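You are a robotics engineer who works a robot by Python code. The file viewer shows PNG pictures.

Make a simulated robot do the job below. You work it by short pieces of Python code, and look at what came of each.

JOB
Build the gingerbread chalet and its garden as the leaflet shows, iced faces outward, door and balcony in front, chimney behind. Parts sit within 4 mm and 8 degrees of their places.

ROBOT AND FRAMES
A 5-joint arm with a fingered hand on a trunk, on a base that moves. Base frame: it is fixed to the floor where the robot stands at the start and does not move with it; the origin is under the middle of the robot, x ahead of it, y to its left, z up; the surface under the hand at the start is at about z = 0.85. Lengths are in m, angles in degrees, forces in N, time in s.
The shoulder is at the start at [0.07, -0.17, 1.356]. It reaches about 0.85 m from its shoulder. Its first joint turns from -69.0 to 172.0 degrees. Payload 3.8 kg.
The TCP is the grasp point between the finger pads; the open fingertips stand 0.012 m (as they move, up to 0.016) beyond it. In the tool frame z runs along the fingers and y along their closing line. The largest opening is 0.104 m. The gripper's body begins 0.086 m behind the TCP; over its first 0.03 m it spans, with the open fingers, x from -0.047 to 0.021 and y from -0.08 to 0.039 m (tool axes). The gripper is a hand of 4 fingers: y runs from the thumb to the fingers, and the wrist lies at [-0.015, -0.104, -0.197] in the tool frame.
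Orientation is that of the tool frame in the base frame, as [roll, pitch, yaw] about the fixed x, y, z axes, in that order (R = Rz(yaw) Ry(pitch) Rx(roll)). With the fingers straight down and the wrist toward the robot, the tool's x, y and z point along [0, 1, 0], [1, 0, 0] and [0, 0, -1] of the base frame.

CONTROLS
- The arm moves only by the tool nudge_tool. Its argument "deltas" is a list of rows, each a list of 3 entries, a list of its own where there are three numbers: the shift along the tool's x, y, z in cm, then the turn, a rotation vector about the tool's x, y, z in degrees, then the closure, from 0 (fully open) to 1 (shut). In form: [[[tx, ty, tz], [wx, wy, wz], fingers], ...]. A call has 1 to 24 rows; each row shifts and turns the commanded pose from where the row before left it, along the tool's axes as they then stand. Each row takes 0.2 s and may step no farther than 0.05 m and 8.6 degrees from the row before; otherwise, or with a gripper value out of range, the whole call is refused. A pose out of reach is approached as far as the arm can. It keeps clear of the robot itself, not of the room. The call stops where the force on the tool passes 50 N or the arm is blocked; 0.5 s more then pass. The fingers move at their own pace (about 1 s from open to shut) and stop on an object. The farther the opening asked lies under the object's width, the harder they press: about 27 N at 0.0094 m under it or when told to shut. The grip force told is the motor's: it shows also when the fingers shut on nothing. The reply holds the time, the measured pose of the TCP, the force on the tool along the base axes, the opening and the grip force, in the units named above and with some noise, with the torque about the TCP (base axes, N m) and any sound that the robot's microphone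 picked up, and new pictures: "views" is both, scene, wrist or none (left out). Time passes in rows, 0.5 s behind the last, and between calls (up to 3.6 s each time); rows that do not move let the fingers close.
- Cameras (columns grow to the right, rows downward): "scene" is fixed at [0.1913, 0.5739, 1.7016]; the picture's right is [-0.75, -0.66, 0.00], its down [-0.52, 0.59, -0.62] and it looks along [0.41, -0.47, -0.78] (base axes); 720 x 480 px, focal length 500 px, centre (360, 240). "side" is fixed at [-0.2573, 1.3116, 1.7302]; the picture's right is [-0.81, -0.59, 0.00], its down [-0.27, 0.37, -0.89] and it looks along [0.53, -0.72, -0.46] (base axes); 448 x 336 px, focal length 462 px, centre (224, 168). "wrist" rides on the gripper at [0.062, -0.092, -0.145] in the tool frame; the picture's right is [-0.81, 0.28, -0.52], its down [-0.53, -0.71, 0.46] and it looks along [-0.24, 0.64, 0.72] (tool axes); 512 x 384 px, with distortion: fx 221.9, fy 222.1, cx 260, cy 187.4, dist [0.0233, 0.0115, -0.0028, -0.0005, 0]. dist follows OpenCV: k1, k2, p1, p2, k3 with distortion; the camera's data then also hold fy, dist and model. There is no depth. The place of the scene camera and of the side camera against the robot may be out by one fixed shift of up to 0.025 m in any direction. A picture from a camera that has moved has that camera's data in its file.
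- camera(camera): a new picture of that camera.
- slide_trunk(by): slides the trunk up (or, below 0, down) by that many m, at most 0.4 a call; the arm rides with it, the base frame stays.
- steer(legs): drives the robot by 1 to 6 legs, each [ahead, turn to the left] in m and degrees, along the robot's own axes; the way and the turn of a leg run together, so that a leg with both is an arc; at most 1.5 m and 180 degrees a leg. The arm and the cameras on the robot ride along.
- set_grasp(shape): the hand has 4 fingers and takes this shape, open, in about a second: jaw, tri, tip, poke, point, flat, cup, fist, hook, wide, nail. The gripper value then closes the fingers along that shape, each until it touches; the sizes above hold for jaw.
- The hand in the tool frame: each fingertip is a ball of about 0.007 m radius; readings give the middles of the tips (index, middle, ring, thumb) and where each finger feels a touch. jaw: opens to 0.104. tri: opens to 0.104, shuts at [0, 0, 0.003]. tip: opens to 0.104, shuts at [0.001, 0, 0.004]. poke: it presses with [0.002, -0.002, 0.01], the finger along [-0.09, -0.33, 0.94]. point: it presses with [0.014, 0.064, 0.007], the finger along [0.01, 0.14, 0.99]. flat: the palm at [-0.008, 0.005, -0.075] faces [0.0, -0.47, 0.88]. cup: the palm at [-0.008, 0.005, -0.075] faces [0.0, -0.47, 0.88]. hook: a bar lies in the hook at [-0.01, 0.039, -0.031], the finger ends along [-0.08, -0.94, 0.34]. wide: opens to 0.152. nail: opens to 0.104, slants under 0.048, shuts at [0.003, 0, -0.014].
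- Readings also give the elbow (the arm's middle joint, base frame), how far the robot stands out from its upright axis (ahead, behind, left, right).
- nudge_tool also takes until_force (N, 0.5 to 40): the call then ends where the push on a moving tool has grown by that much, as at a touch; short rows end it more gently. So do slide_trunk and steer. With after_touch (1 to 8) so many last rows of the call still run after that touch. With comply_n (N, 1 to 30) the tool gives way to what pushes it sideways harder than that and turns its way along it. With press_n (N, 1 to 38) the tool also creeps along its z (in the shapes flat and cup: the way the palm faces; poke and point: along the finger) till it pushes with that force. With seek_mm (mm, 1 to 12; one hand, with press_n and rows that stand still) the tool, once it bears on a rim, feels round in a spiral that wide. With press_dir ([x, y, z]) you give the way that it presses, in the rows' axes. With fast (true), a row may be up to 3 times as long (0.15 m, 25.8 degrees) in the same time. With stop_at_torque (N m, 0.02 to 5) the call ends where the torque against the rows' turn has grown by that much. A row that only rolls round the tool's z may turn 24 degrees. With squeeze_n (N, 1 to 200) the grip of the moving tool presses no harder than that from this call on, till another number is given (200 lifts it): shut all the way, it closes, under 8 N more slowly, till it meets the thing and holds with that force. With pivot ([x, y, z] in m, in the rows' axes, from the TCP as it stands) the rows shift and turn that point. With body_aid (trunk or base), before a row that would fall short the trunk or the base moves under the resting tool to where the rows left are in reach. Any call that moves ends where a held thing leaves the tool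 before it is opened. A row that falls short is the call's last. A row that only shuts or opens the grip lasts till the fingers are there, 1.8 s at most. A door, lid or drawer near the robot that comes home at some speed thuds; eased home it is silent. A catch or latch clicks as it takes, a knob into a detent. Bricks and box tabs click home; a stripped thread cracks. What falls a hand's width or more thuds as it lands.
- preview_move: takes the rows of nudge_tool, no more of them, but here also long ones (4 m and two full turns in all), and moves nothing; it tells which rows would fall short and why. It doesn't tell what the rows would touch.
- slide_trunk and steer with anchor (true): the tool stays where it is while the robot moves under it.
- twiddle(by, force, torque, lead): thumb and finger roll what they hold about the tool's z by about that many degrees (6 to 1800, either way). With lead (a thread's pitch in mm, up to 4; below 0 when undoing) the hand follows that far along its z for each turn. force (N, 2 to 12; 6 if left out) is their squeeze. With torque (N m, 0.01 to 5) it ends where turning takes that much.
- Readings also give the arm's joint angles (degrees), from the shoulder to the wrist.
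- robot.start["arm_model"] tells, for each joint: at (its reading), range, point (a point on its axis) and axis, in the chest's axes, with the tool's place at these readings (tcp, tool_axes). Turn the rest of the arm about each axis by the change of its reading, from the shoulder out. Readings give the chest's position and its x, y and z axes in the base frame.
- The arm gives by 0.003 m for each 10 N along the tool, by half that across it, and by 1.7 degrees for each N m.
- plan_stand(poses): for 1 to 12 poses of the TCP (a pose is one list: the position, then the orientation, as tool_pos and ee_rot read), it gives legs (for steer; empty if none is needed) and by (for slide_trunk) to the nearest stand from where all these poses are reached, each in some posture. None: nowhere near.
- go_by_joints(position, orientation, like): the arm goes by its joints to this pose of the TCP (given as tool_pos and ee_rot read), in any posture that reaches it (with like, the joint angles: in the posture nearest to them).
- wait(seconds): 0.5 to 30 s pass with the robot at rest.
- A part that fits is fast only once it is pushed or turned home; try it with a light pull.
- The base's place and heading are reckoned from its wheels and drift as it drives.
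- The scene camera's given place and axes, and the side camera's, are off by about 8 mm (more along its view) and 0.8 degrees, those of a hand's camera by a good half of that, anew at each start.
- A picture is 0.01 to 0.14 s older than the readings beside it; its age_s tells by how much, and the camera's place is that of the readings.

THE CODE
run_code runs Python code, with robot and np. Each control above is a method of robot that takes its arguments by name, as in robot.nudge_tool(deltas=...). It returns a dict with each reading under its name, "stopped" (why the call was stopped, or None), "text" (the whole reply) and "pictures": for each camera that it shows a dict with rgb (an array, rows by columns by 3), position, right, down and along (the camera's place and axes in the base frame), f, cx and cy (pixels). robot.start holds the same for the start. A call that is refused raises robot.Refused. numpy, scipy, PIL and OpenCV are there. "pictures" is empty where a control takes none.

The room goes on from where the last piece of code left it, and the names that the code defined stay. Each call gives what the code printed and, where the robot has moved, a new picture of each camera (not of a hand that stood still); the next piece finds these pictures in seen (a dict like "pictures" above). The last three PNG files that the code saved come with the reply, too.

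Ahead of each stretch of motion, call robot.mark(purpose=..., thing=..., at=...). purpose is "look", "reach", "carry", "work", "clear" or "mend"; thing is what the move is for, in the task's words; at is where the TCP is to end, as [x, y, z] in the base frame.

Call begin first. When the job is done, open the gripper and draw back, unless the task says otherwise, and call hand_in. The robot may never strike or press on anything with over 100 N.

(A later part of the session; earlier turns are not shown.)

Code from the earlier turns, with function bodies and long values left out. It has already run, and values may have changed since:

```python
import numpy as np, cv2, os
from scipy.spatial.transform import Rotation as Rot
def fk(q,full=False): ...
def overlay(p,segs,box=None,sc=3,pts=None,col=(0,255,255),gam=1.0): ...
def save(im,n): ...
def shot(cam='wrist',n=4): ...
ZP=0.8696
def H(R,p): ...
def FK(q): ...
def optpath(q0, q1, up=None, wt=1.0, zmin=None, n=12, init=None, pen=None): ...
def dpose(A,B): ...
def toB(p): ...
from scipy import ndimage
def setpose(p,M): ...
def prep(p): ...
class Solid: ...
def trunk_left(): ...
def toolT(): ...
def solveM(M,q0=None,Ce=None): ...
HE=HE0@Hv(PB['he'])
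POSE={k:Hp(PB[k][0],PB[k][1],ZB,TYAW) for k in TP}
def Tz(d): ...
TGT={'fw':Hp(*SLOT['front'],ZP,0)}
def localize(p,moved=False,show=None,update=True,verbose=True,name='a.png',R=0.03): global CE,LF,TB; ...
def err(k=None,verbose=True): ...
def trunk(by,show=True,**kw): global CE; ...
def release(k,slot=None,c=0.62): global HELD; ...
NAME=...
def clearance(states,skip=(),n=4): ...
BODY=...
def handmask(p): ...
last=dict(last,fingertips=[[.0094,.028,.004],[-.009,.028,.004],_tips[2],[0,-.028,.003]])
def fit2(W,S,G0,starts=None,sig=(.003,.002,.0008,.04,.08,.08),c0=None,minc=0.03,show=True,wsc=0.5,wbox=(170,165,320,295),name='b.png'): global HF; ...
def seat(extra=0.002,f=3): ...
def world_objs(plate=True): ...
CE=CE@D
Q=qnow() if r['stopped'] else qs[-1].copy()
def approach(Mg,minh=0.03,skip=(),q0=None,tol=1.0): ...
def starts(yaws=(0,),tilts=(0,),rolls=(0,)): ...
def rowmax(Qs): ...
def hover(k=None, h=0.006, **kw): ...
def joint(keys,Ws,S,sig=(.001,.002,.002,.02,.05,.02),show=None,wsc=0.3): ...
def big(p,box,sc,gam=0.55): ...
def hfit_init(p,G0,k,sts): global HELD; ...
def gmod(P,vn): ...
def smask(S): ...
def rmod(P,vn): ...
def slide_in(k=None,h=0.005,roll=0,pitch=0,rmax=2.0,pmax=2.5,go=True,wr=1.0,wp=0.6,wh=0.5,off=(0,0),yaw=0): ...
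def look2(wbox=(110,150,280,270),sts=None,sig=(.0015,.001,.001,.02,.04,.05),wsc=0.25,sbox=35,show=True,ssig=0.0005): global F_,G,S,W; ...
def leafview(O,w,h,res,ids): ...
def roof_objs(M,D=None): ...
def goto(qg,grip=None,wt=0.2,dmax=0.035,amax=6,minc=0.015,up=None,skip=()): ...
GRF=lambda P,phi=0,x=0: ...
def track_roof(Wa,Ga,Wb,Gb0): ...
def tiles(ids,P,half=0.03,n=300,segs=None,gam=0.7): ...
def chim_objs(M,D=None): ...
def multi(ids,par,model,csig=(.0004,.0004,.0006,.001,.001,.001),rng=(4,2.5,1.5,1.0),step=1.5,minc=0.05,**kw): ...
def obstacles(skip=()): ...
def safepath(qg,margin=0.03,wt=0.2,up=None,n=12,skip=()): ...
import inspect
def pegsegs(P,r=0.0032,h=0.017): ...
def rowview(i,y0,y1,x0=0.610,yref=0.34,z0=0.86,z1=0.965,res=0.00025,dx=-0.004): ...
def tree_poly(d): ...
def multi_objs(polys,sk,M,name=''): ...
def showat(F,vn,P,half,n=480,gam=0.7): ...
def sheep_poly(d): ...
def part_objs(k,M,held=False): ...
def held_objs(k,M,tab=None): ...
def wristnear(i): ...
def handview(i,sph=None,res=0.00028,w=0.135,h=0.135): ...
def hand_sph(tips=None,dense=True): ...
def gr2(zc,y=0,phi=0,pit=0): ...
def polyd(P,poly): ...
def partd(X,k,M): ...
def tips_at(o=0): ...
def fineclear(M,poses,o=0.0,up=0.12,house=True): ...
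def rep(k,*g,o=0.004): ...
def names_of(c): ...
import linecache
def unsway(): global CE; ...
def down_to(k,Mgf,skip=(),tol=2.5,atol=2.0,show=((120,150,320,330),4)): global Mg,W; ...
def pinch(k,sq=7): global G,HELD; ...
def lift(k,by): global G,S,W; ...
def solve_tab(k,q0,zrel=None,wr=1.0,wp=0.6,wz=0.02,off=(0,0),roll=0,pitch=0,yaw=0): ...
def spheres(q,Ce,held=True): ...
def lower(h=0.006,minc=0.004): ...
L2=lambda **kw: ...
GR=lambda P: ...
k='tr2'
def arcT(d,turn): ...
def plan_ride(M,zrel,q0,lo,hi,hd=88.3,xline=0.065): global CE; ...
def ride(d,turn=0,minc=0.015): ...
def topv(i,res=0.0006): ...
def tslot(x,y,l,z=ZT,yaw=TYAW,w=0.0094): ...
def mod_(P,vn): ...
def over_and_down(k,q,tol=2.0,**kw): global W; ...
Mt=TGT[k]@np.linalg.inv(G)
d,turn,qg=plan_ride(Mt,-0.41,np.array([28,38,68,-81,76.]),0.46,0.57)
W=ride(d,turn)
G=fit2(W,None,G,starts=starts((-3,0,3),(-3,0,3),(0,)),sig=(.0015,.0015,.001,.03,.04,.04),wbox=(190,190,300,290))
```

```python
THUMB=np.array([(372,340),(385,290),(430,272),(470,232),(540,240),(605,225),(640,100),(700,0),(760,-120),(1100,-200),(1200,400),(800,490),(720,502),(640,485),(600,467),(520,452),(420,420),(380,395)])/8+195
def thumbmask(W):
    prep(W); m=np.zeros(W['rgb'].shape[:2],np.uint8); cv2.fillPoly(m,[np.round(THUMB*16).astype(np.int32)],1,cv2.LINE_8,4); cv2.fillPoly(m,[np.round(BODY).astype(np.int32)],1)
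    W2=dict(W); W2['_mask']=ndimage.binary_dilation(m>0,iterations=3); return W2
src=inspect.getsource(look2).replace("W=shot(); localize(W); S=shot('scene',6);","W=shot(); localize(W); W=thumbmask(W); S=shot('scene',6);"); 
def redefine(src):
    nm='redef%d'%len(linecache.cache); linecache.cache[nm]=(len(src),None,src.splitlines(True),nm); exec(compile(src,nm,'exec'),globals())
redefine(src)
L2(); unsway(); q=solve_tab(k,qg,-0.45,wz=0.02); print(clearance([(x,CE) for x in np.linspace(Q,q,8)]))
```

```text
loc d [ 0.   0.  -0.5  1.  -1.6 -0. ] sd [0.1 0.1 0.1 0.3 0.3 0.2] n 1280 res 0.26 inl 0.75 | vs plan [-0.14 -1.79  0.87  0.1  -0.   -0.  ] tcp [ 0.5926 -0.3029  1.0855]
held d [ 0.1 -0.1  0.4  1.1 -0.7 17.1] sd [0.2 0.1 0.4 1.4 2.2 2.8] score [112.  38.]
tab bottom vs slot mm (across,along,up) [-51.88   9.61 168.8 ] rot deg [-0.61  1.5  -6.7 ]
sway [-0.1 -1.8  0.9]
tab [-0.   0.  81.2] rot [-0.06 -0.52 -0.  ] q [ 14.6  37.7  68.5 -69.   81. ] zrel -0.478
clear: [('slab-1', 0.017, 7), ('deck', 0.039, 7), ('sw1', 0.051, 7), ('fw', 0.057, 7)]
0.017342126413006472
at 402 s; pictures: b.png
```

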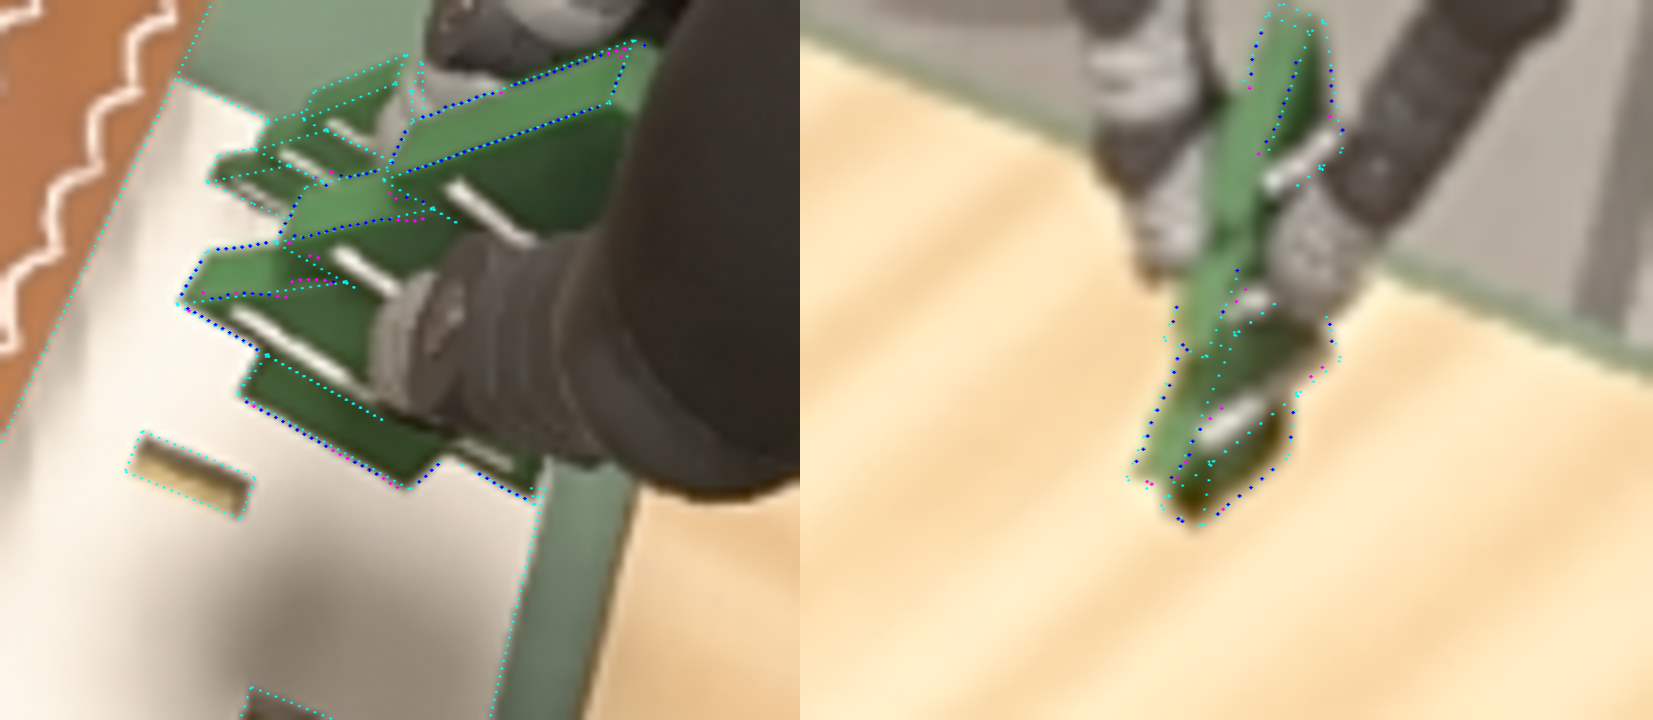

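```python
goto(q,dmax=0.02,amax=4,minc=0.012); W=shot(); localize(W); tb,r=err()
if np.abs(tb[:2]).max()<0.004: lower(0.008); L2()
```

```text
clear: [('slab-1', 0.017, 8), ('deck', 0.039, 8), ('sw1', 0.051, 8), ('fw', 0.057, 8)]
arm 8 rows; joints-cmd [ 0.1 -0.1 -0.3 -0.1 -0. ] F [0.2, 0.3, -0.6] gap 0.0009 
loc d [ 1.1 -0.8 -0.3  3.  -0.4  1.8] sd [0.  0.  0.  0.3 0.3 0.3] n 1230 res 0.26 inl 0.74 | vs plan [-0.08  0.97 -0.52  0.05  0.14 -0.11] tcp [ 0.6428 -0.3121  0.9973]
tab bottom vs slot mm (across,along,up) [-0.2   1.01 80.7 ] rot deg [-0.01 -0.38 -0.12]
clear: [('table', 0.008, 24), ('slab-1', 0.016, 1), ('tr3', 0.024, 24), ('deck', 0.034, 6)]
trunk -0.0727 F [0.2, 0.0, 0.1] M [0.01, 0.0, 0.02] gap 0.0025 up left 0.081  
loc d [-0.1  0.4 -0.6  4.2 -1.8 -1.2] sd [0.  0.  0.  0.4 0.4 0.3] n 999 res 0.39 inl 0.60 | vs plan [-0.27  0.09  1.1   0.09 -0.12 -0.05] tcp [ 0.6425 -0.312   0.9257]
held d [ 0.  -0.2  0.1  9.1  2.4 -7.5] sd [0.3 0.1 0.5 1.8 2.8 2.9] score [112.   4.]
tab bottom vs slot mm (across,along,up) [-0.46  1.41  9.19] rot deg [ 0.61 -0.36 -0.6 ]
at 405 s; pictures: scene, wrist, side, b.png
```

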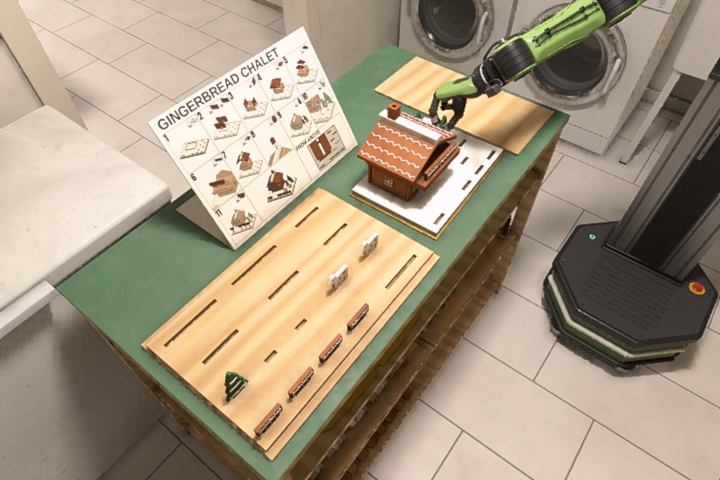

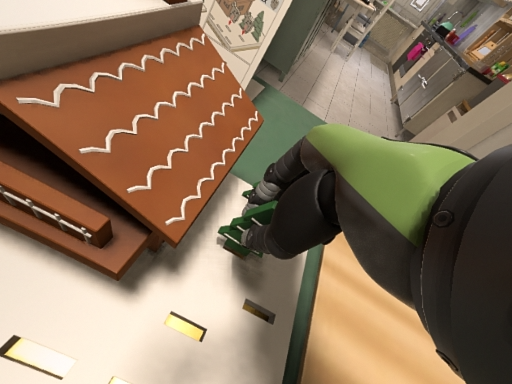

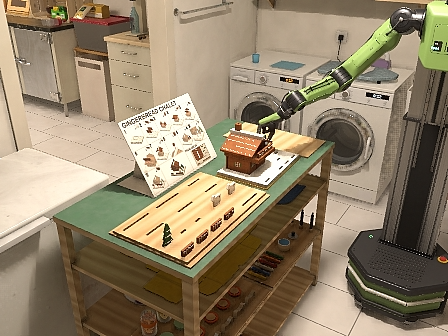

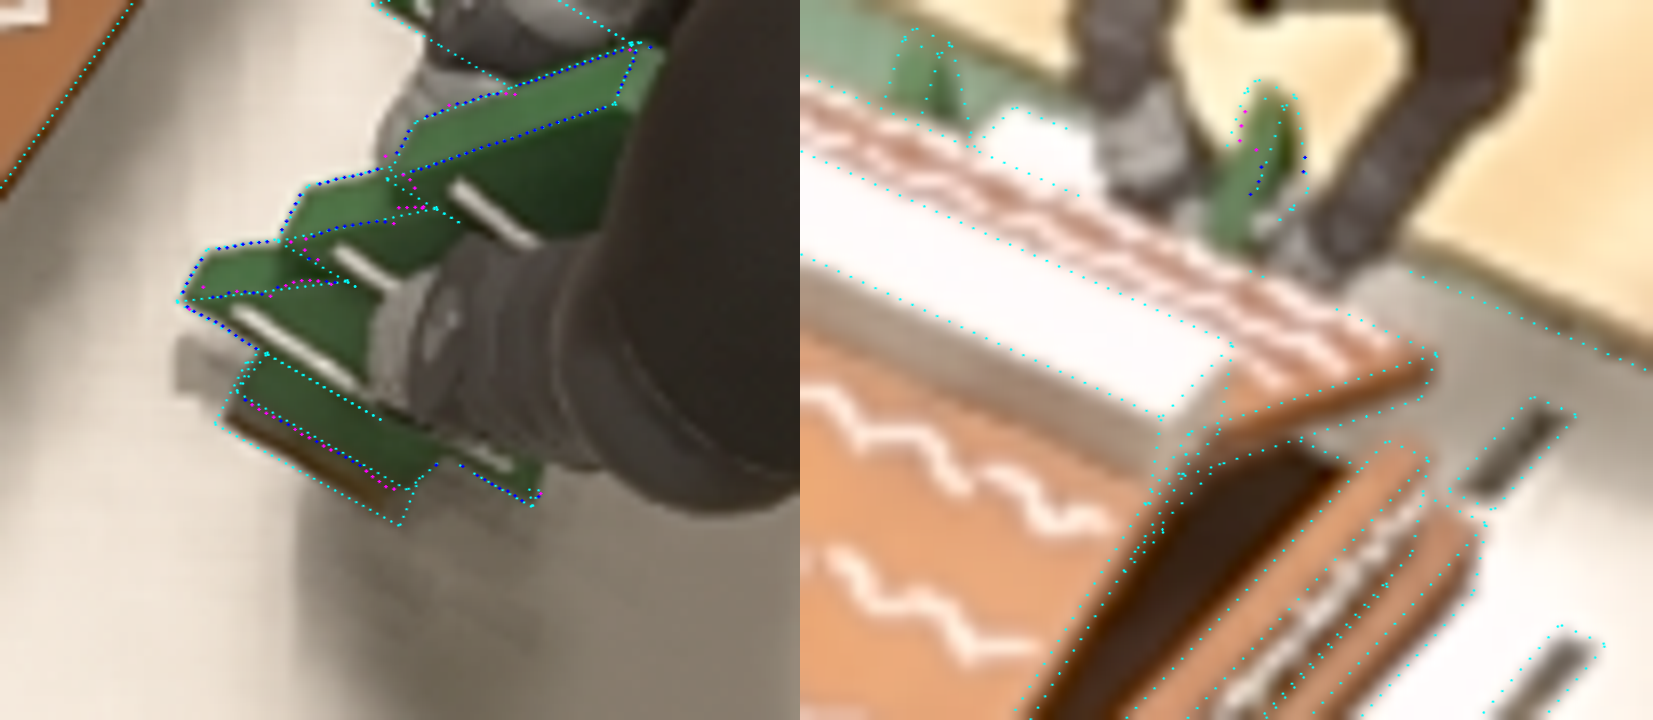

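```python
PLATEONLY=False; _wo0=world_objs
def world_objs(plate=True):
    o=_wo0(plate)
    if PLATEONLY:
        for s_ in o:
            if isinstance(s_,Solid): s_.use=False
    return o
PLATEONLY=True
W=shot(); localize(W,show=((0,150,340,384),5.5)); err()
```

```text
loc d [-0.   0.5 -0.   3.   1.3  1. ] sd [0.1 0.1 0.1 1.  0.8 0.4] n 326 res 0.16 inl 0.86 | vs plan [-0.01  0.45  0.59 -0.06  0.18  0.06] tcp [ 0.6425 -0.3115  0.9263]
tab bottom vs slot mm (across,along,up) [-0.62  1.81  9.77] rot deg [ 0.54 -0.18 -0.54]
at 405 s; pictures: a.png
```

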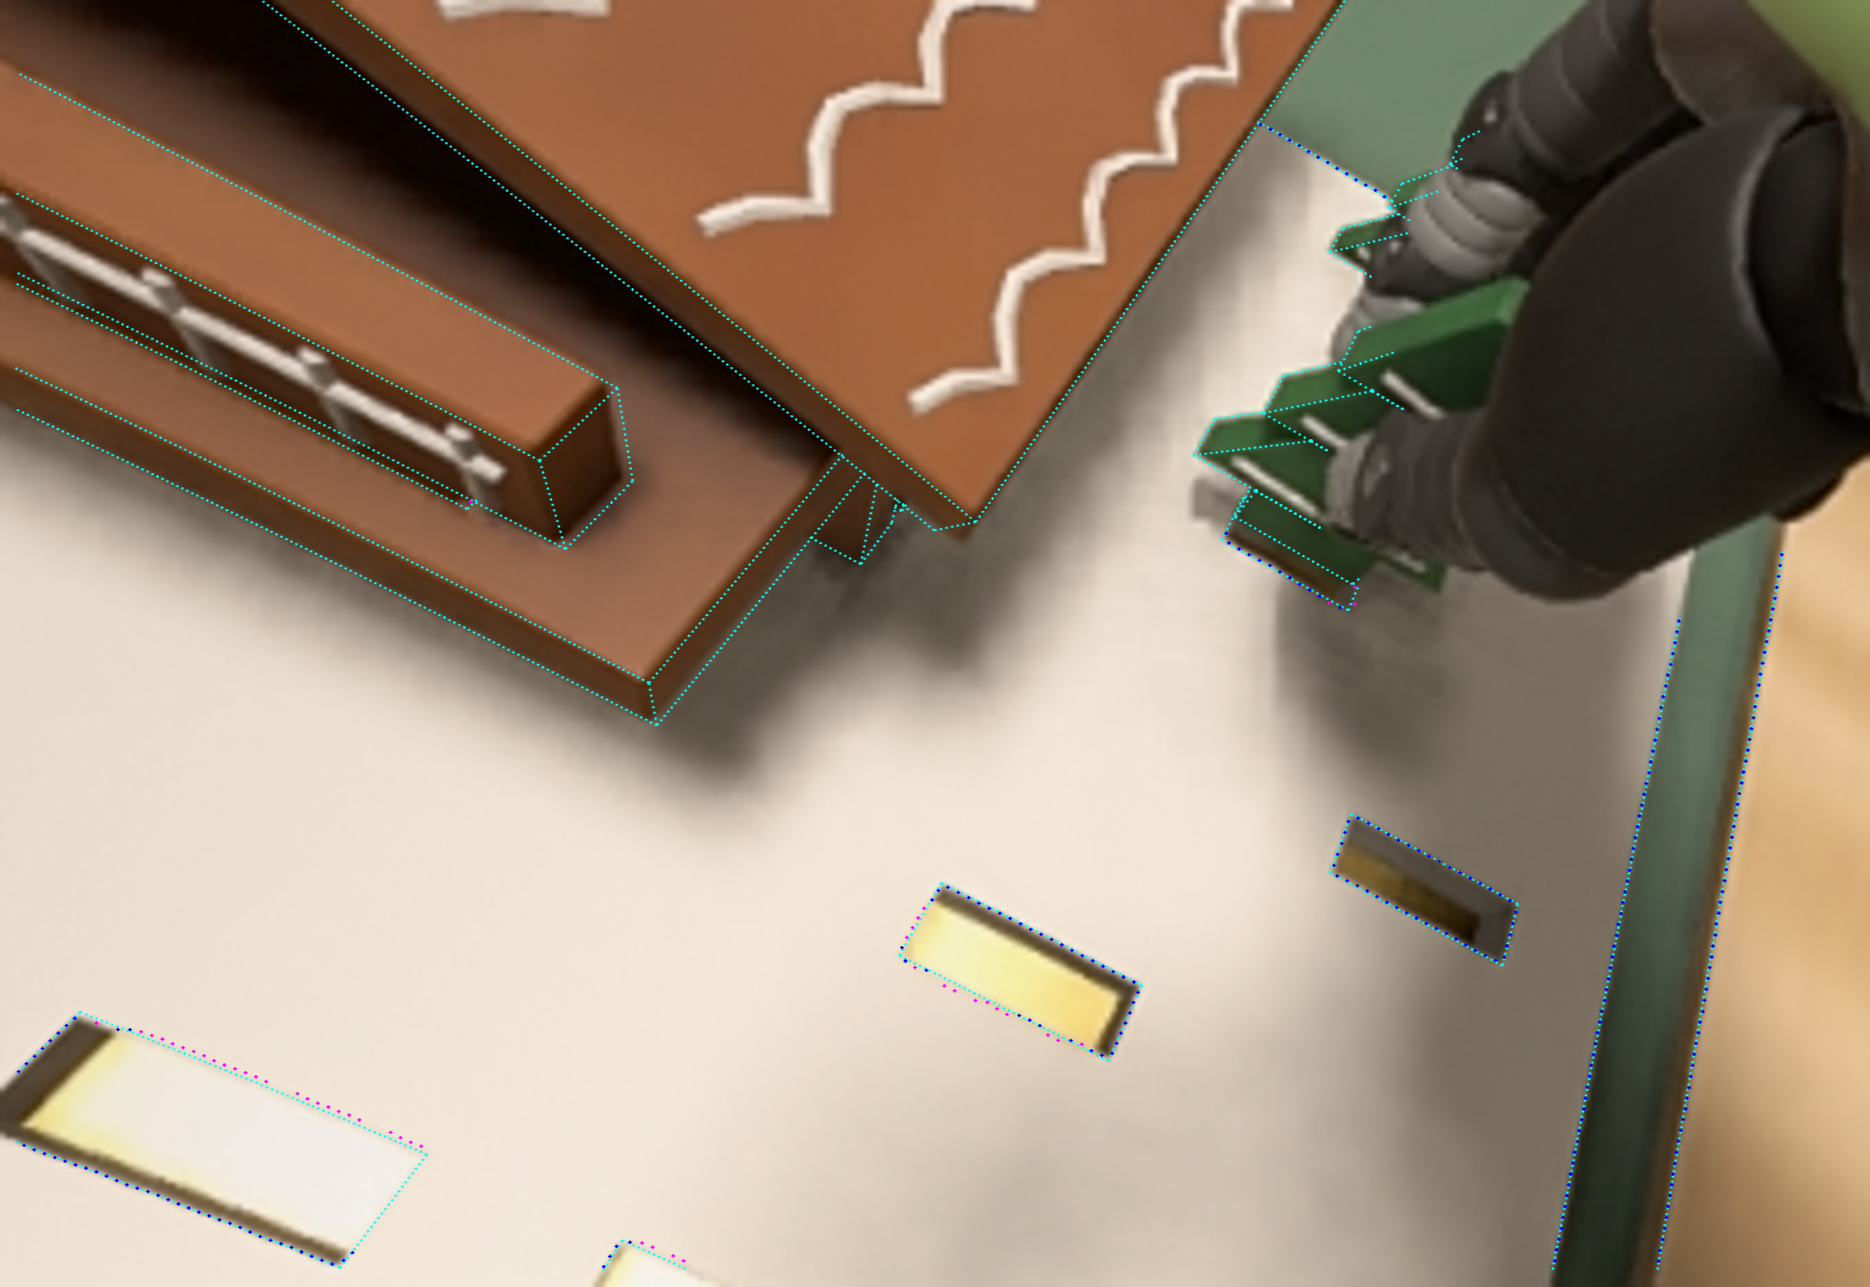

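```python
def finish(h=0.0055,extra=0.0035,f=2.0,**kw):
    global W
    tb,r=err(verbose=False)
    if abs(tb[0])>0.0006 or abs(tb[1])>0.0008 or abs(r[2])>1.2:
        slide_in(h=h,**kw); W=shot(); localize(W); tb,r=err()
    if abs(tb[0])<0.0009 and abs(tb[1])<0.0011:
        W=seat(extra,f); save(overlay(setpose(W,W['MT']@HE),[],(195,195,295,285),8,gam=0.7),'b.png'); return True
finish()
```

```text
slide_in -> [-0.   0.   5.5] [-0.01 -0.12 -0.  ] [ 14.8  37.5  67.6 -68.6  80.3]
arm 3 rows; joints-cmd [-0.4  0.1  0.2  0.3  0. ] F [0.3, 0.3, 0.2] gap 0.0007 
loc d [ 0.1 -0.1 -0.2  1.6  0.1  0.9] sd [0.1 0.1 0.1 1.1 1.1 0.4] n 317 res 0.15 inl 0.85 | vs plan [ 0.26 -0.97 -0.98 -0.01 -0.16  0.27] tcp [ 0.6435 -0.3139  0.9211]
tab bottom vs slot mm (across,along,up) [ 0.39 -0.97  4.51] rot deg [-0.03 -0.28  0.27]
trunk -0.0199 F [-0.2, -0.1, 1.8] M [0.03, -0.01, 0.0] gap 0.0024 up left 0.101 STOP after -0.0183: the force on the tool changed by as much as was asked; the c 
loc d [-0.3  0.2 -0.3  1.8 -0.8  0.5] sd [0.  0.1 0.1 1.  1.  0.5] n 312 res 0.17 inl 0.84 | vs plan [ 0.34  0.35 -0.02 -0.03 -0.12 -0.  ] tcp [ 0.6438 -0.3135  0.9028]
tab bottom vs slot mm (across,along,up) [  0.82  -0.65 -13.81] rot deg [-0.06 -0.39  0.27]
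at 409 s; pictures: scene, wrist, side, b.png
```

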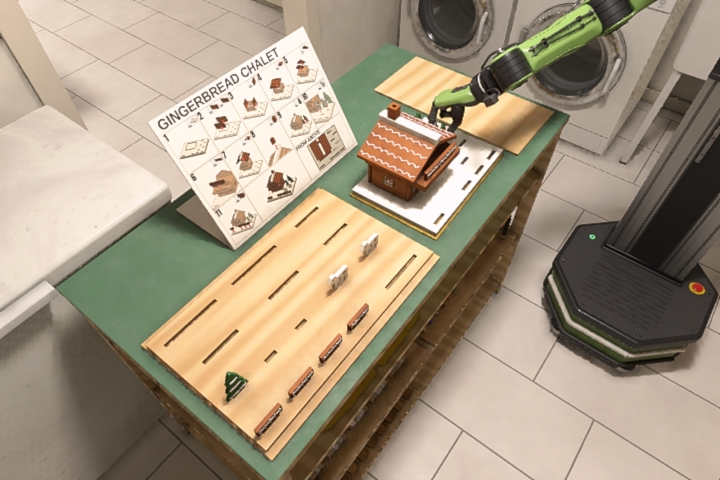

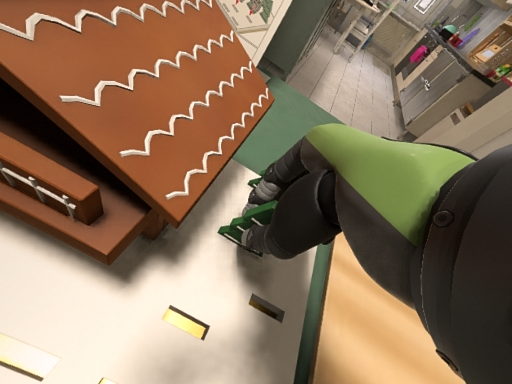

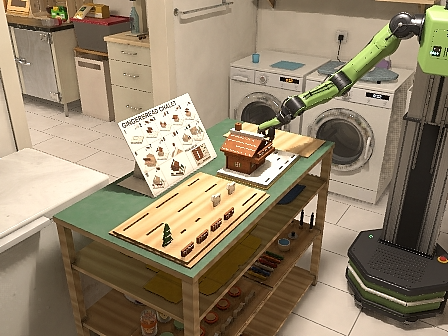

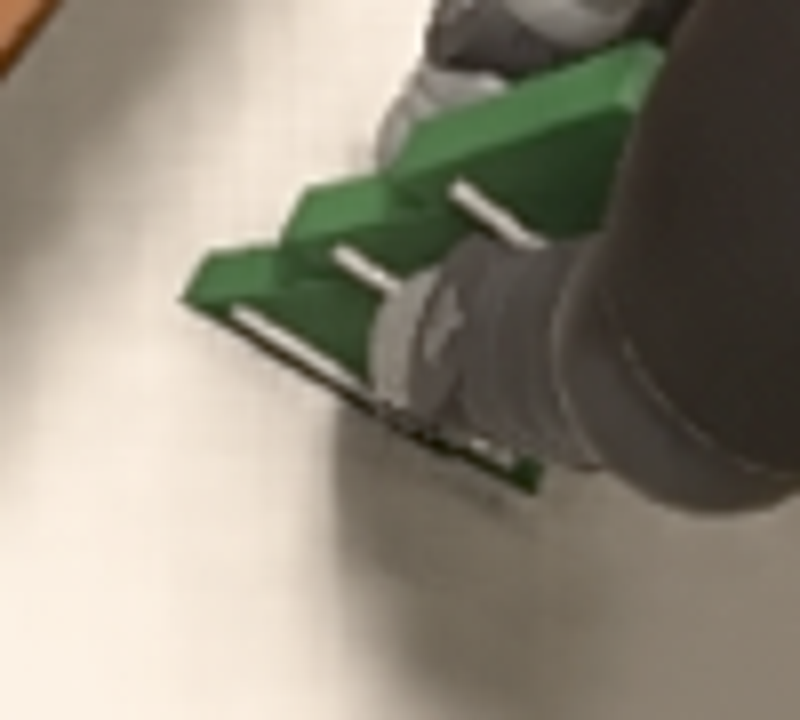

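```python
release(k,'t3',0.75); W0=shot(); localize(W0); trunk(trunk_left()[1]-0.003); W=shot(); localize(W); S=shot('scene',6)
o_=joint([k],[W0,W],S,sig=(.001,.0015,.001,.02,.08,.03)); POSE[k]=o_[k]; POSE[k][2,3]=ZP
k='tr1'; d,turn,qg=plan_ride(GR(POSE[k]),-0.385,np.array([16,37,91,-96,84.]),0.44,0.53)
qs=optpath(Q,qg,wt=0.2,zmin=fk(Q)[0][2]-0.002,n=8); print(clearance([(x,CE) for x in qs])); print(np.array([(CE@FK(x))[:3,3] for x in qs]).round(3))
```

```text
grip 0.75 gap 0.0279 Fg 0.0 F [0.26, 0.08, 0.23] M [-0.02, 0.03, 0.02] touch None  
loc d [-0.4 -0.1  0.2  2.  -0.9 -1.5] sd [0.  0.1 0.1 1.1 1.  0.4] n 314 res 0.16 inl 0.82 | vs plan [-0.4   1.08  0.09  0.03  0.08  0.01] tcp [ 0.6434 -0.3124  0.9028]
trunk 0.0980 F [0.6, -0.3, 0.3] M [-0.03, 0.0, 0.02] gap 0.0279 up left 0.003  
loc d [ 0.5  0.1 -0.8  0.5  1.5 -2.7] sd [0.1 0.1 0.1 0.3 0.7 0.3] n 340 res 0.20 inl 0.88 | vs plan [ 0.64  0.3  -1.74 -0.1   0.17 -0.1 ] tcp [ 0.644  -0.3121  0.9991]
tr2 vs target [ 0.29 -0.76 -1.19 -0.03 -0.37  1.39] sd [0.2 0.1 0.4 1.9 2.5 4.6]
drive -0.000 q [ 19.  38.  87. -95.  83.] zrel -0.383 xrel 0.504 yrel -0.509
leg 0.714 0.7 ends [ 0.088 -0.065  1.484 88.013]
clear: [('slab-1', 0.041, 0), ('tr2', 0.049, 0), ('tr3', 0.063, 0), ('deck', 0.064, 0)]
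0.04117347809397748
[[ 0.644 -0.312  0.999]
 [ 0.638 -0.313  1.01 ]
 [ 0.631 -0.314  1.021]
 [ 0.624 -0.314  1.033]
 [ 0.617 -0.313  1.046]
 [ 0.61  -0.311  1.058]
 [ 0.603 -0.307  1.072]
 [ 0.597 -0.303  1.086]
 [ 0.589 -0.298  1.1  ]]
at 413 s; pictures: scene, wrist, side
```

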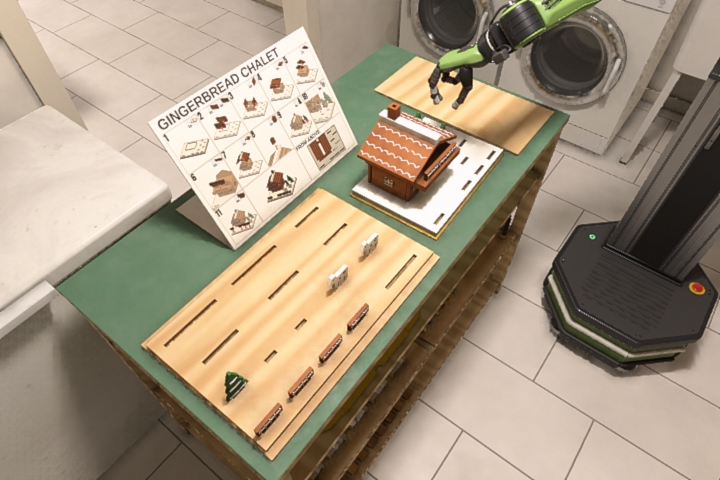

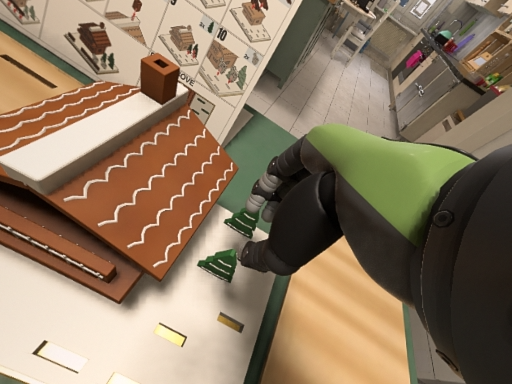

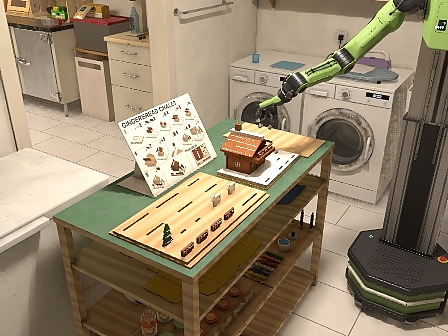

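```python
for k_ in ('tr3','tr2'): POSE[k_][2,3]=ZP-0.0008
robot.mark(purpose='reach',thing=NAME[k],at=toB(GR(POSE[k])[:3,3])); goto(qg,0.62,dmax=0.03,amax=5)
PLATEONLY=False; W=ride(d,turn)
q,dz=solveM(GR(POSE[k]),qg); print(q.round(1),dz,fk(q)[0],dpose(toolT(),GR(POSE[k])))
```

```text
clear: [('slab-1', 0.041, 0), ('tr2', 0.05, 0), ('tr3', 0.063, 0), ('deck', 0.064, 0)]
arm 7 rows; joints-cmd [-0.   0.   0.4 -0.4  0.2] F [0.6, 0.9, -0.8] gap 0.0402 
clear: [('bar', 0.073, 9), ('chim', 0.077, 9), ('slab-1', 0.083, 8), ('slab1', 0.083, 8)]
drove [0.72  0.008] 1.3  
coarse [229.9488  -0.0075  -0.006    0.0075] of 823
loc d [-8.7 -4.   0.5 -1.   2.1 11. ] sd [0.2 0.1 0.3 0.5 0.8 0.2] n 324 res 0.29 inl 0.84 | vs plan [-7.3  -4.74  1.04 -0.17  0.01  0.46] tcp [0.5947 0.4284 1.1007]
sway [-0.1  1.  -0.4]
base [ 0.081 -0.069  1.484 89.247]
[ 17.   37.7  81.7 -89.6  85.4] -0.16499300764398706 [ 0.4973 -0.5255 -0.4133] [  17.37   -5.94 -196.44    0.11   -0.02   -1.06]
at 418 s; pictures: scene, wrist, side
```

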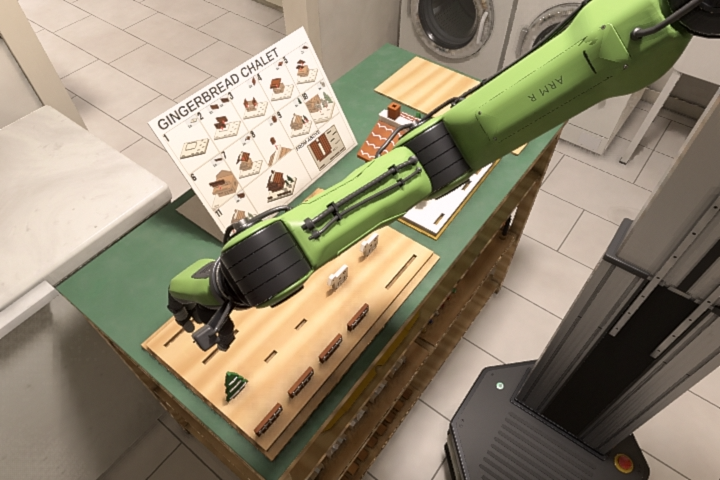

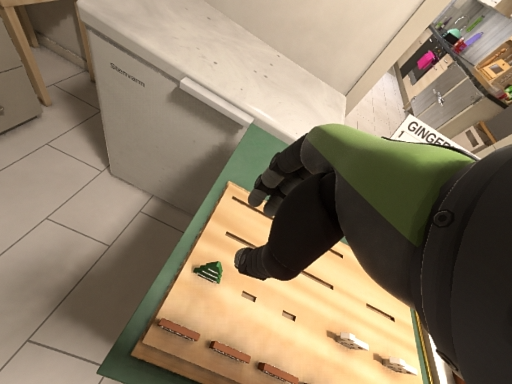

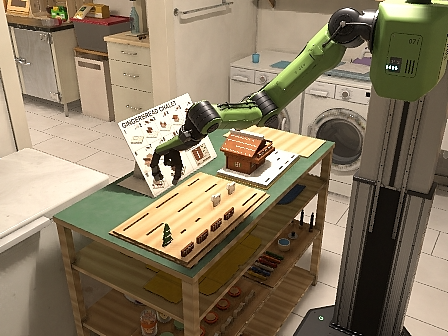

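```python
for phi in (6,5,4):
    q,dz=solveM(POSE[k]@gr2(0.030,0,phi),qg); print(phi,q.round(1),round(dz,3),fk(q)[0].round(3))
    if dz<-0.183: break
GR=(lambda phi:lambda P:P@gr2(0.030,0,phi))(phi)
over_and_down(k,q)
```

```text
6 [ 19.   38.1  82.4 -93.4  82.9] -0.182 [ 0.497 -0.525 -0.397]
5 [ 20.2  38.3  82.9 -95.6  81.6] -0.192 [ 0.498 -0.525 -0.386]
clear: [('tr1', 0.145, 3), ('fe1', 0.199, 3), ('fe2', 0.204, 3), ('table', 0.215, 3)]
arm 3 rows; joints-cmd [ 0.  -0.1 -0.1  0.1  0.2] F [-0.3, 0.2, -0.2] gap 0.0402 
loc d [ 0.4 -0.1  0.1 -0.2  0.3 -0.8] sd [0.2 0.1 0.2 0.5 0.8 0.2] n 368 res 0.25 inl 0.79 | vs plan [-0.01 -0.89 -0.6   0.18  0.06 -0.28] tcp [0.6122 0.4207 1.096 ]
tr1 moved [-0.1  0.2  0.1  1.7  0.2  1.2] sd [0.2 0.2 0.7 2.2 2.5 5.9] n 34 res 0.12
off [  -0.11    1.07 -191.06   -0.08   -0.05    0.34]
tr1 moved [-0.1  0.2  0.1  1.7  0.2  1.3] sd [0.2 0.2 0.7 2.2 2.5 5.9] n 34 res 0.12
to grasp [  -0.11    1.07 -191.05   -0.08   -0.05    0.35]
clear: [('table', 0.023, 5), ('fe1', 0.042, 5), ('fe2', 0.058, 5), ('fe3', 0.121, 5)]
trunk -0.1910 F [0.2, 0.4, -0.2] M [0.01, -0.03, 0.0] gap 0.0402 up left 0.194  
loc d [-0.1 -0.3 -0.7  1.   3.6 -2.2] sd [0.  0.1 0.1 1.6 0.6 0.6] n 165 res 0.30 inl 0.75 | vs plan [-0.48  0.07  0.77  0.17  0.17 -0.14] tcp [0.6117 0.4207 0.9057]
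tr1 moved [ 0.1 -0.2 -0.3 -1.2  3.6 -3.7] sd [0.4 0.1 0.6 2.4 4.5 8.7] n 28 res 0.20
at grasp [ 0.67  0.67 -1.18 -0.41 -0.02  0.2 ]
at 422 s; pictures: scene, wrist, side, c.png
```

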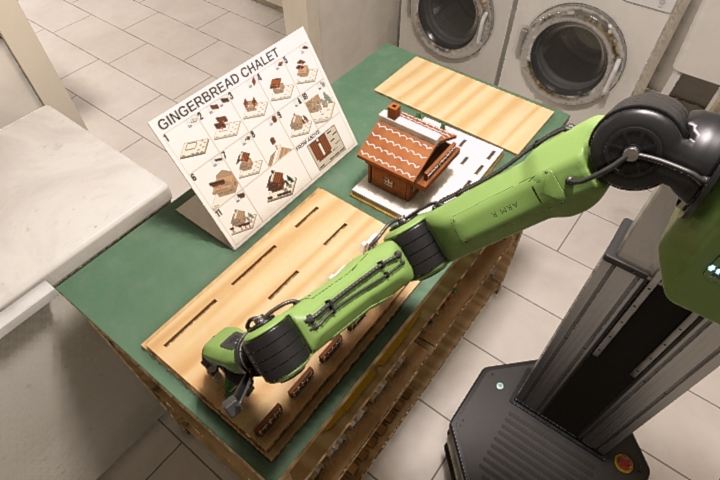

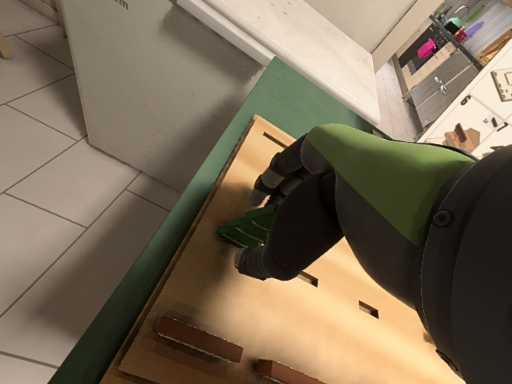

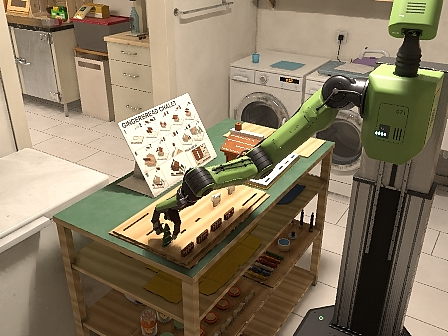

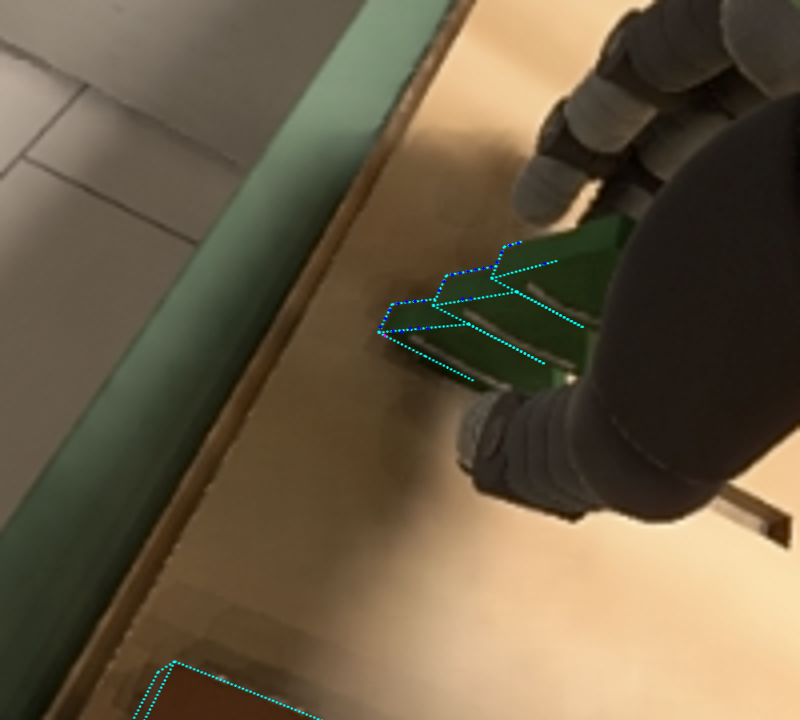

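```python
def lift(k,by):
    global W,S,G
    robot.mark(purpose='carry',thing=NAME[k],at=toB((TGT[k]@np.linalg.inv(G))[:3,3])); trunk(min(by,trunk_left()[1]-0.003)); print('touch',last.get('touch'))
    L2(sts=starts((-8,-3,2,7),(-5,0,5)),sig=(.002,.0015,.001,.04,.08,.08))
    print('part rot',np.degrees(Rot.from_matrix((toolT()@G)[:3,:3]).as_rotvec()).round(1))
if pinch(k):
    lift(k,0.185); Mt=TGT[k]@np.linalg.inv(G); d,turn,qg=plan_ride(Mt,-0.385,np.array([28,40,60,-75,72.]),0.46,0.58)
    print(fineclear(Mt,{a:POSE[a] for a in('tr3','tr2')},0.009)[0][:3])
```

```text
grip 1.0 gap 0.0038 Fg 6.7 F [0.22, -0.02, 0.4] M [0.03, 0.02, -0.02] touch [[0.0099, 0.0005, 0.0052], [-0.0092, 0.0011, 0.0036], None, [0.0004, -0.0072, 0.002]]  
[[0.0095, 0.0061, 0.0051], [-0.0078, 0.0065, 0.0033], [-0.0242, -0.007, -0.0592], [-0.0006, -0.0129, 0.0028]]
trunk 0.1850 F [-0.4, 0.2, -0.2] M [-0.01, -0.01, 0.01] gap 0.0029 up left 0.009  
touch [[0.0092, 0.0002, 0.0053], [-0.0086, 0.0006, 0.0024], None, [0.0015, -0.0072, 0.0024]]
loc d [ 1.1  0.7 -0.2 -1.7  1.1  2.8] sd [0.2 0.2 0.3 0.6 1.  0.3] n 291 res 0.28 inl 0.82 | vs plan [ 0.41  0.84 -1.89 -0.24 -0.02  0.2 ] tcp [0.6121 0.4216 1.0888]
held d [ -2.5   0.   -1.8 -37.5 -11.1  40. ] sd [0.4 0.1 0.6 3.3 3.1 3.8] score [99. 15.]
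tab bottom vs slot mm (across,along,up) [-67.56 781.   170.69] rot deg [-2.45 -0.41  0.37]
part rot [-2.5 -0.4  0.4]
drive 0.000 q [ 34.  40.  57. -79.  73.] zrel -0.382 xrel 0.544 yrel -0.601
leg -0.81 -1.6 ends [ 0.058 -0.879  1.48  87.536]
[('tr3', np.float64(0.01764584183051695)), ('tr2', np.float64(0.025430313473532487)), ('slab-1', np.float64(0.07232135505739096))]
at 427 s; pictures: scene, wrist, side, b.png
```

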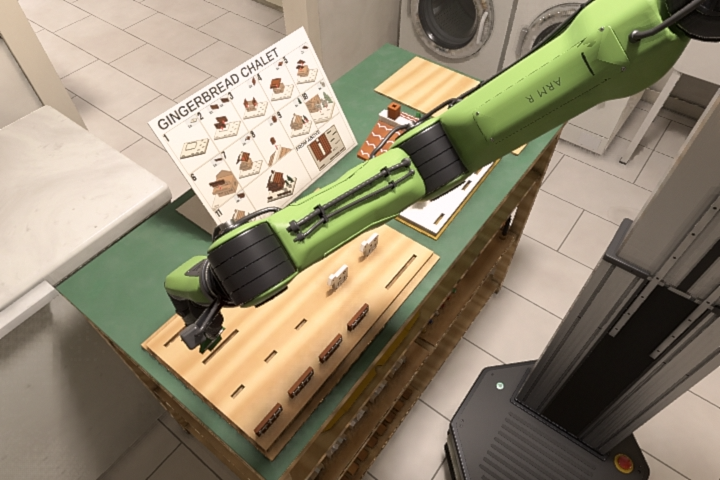

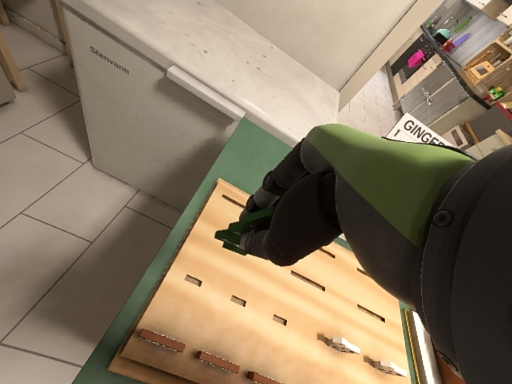

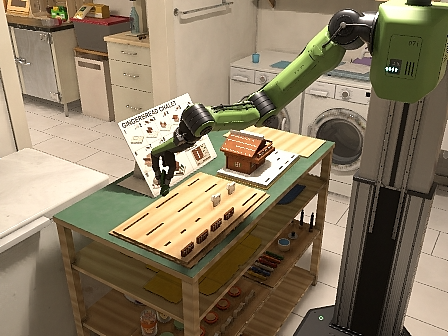

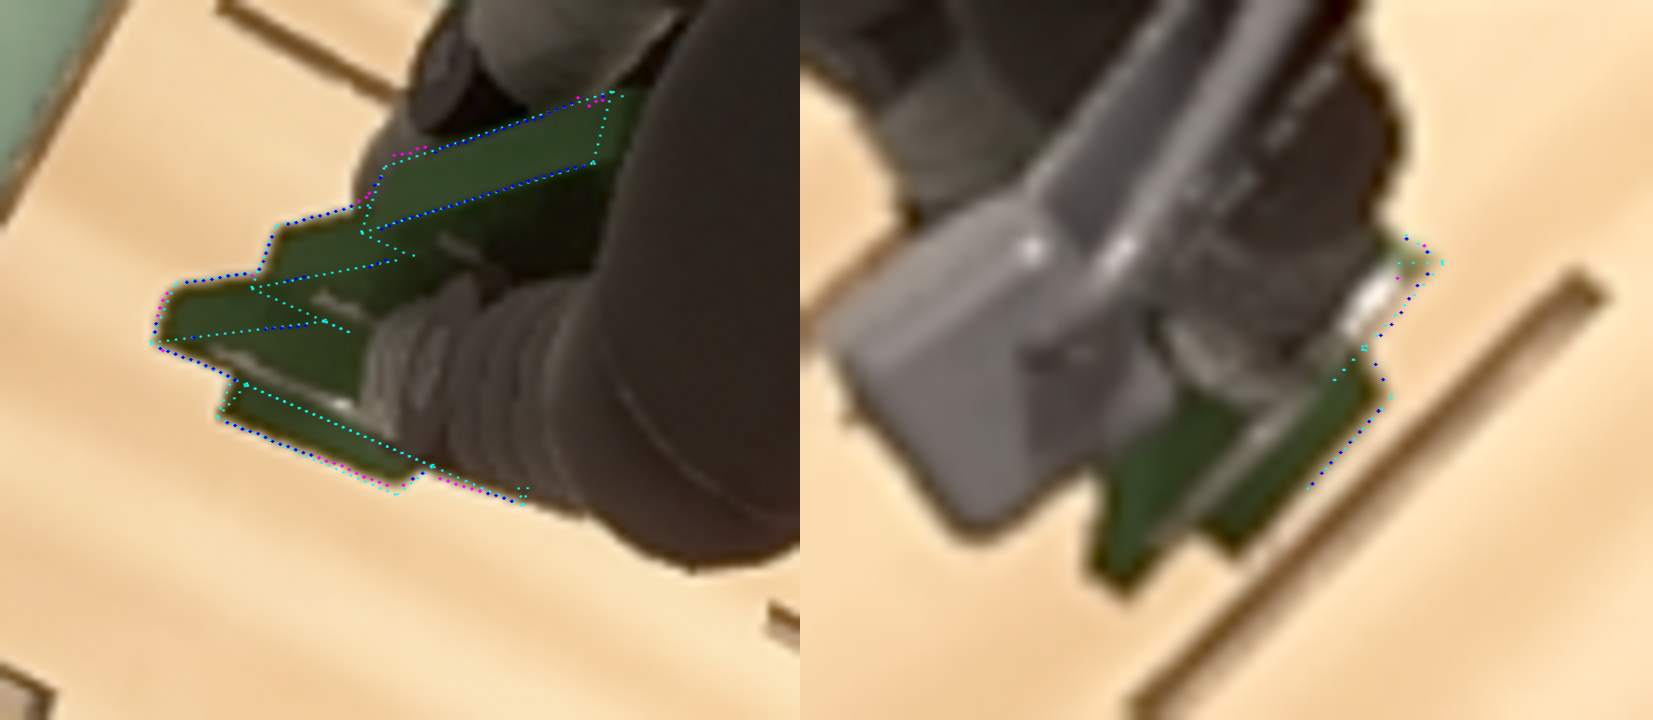

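```python
def thumbmask(W):
    prep(W); m=np.zeros(W['rgb'].shape[:2],np.uint8); s_=np.clip((-W['rd']['fingertips'][3][1]-0.0093)/0.0035,-0.5,1.3)
    for t in (s_-0.25,s_+0.25):
        Pn=THUMB+np.c_[-t*np.ones(len(THUMB))*0.7,t*np.clip(6+(THUMB[:,0]-241)*0.07,6,9)]; cv2.fillPoly(m,[np.round(Pn*16).astype(np.int32)],1,cv2.LINE_8,4)
    cv2.fillPoly(m,[np.round(BODY).astype(np.int32)],1)
    W2=dict(W); W2['_mask']=ndimage.binary_dilation(m>0,iterations=2); return W2
W=ride(d,turn); PLATEONLY=True; L2(); unsway(); q=solve_tab(k,qg,-0.385,wz=0.03)
```

```text
clear: [('bar', 0.026, 39), ('slab1', 0.036, 39), ('slab-1', 0.036, 39), ('chim', 0.073, 37)]
drove [-0.839  0.02 ] -3.5  
coarse [408.7232  -0.006    0.0135   0.0075] of 735
loc d [-5.4 13.3 -1.1 -0.1 -2.1 10.3] sd [0.2 0.1 0.1 0.5 0.6 0.5] n 823 res 0.39 inl 0.64 | vs plan [-5.04 14.46  0.45  0.29 -0.32  0.53] tcp [ 0.6035 -0.4365  1.0901]
sway [ 0.  -2.1  0.9]
base [ 0.046 -0.897  1.475 86.182]
loc d [ 0.2  0.8 -0.1 -1.  -0.9  3. ] sd [0.2 0.2 0.1 0.6 0.7 0.6] n 445 res 0.17 inl 0.93 | vs plan [ 0.26 -1.35  1.95  0.06  0.07  0.17] tcp [ 0.6038 -0.4357  1.0911]
held d [ 0.2  0.3  1.2  4.5 19.6 19.7] sd [0.3 0.1 0.5 2.3 2.3 4.3] score [124.  29.]
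tab bottom vs slot mm (across,along,up) [-76.51 -75.42 174.27] rot deg [-1.95  0.54 -1.37]
sway [ 0.  -2.1  0.9]
tab [ -0.   -0.  219.7] rot [1.84 3.74 0.07] q [ 43.4  38.9  52.  -80.3  69.6] zrel -0.341
at 431 s; pictures: scene, wrist, side, b.png
```

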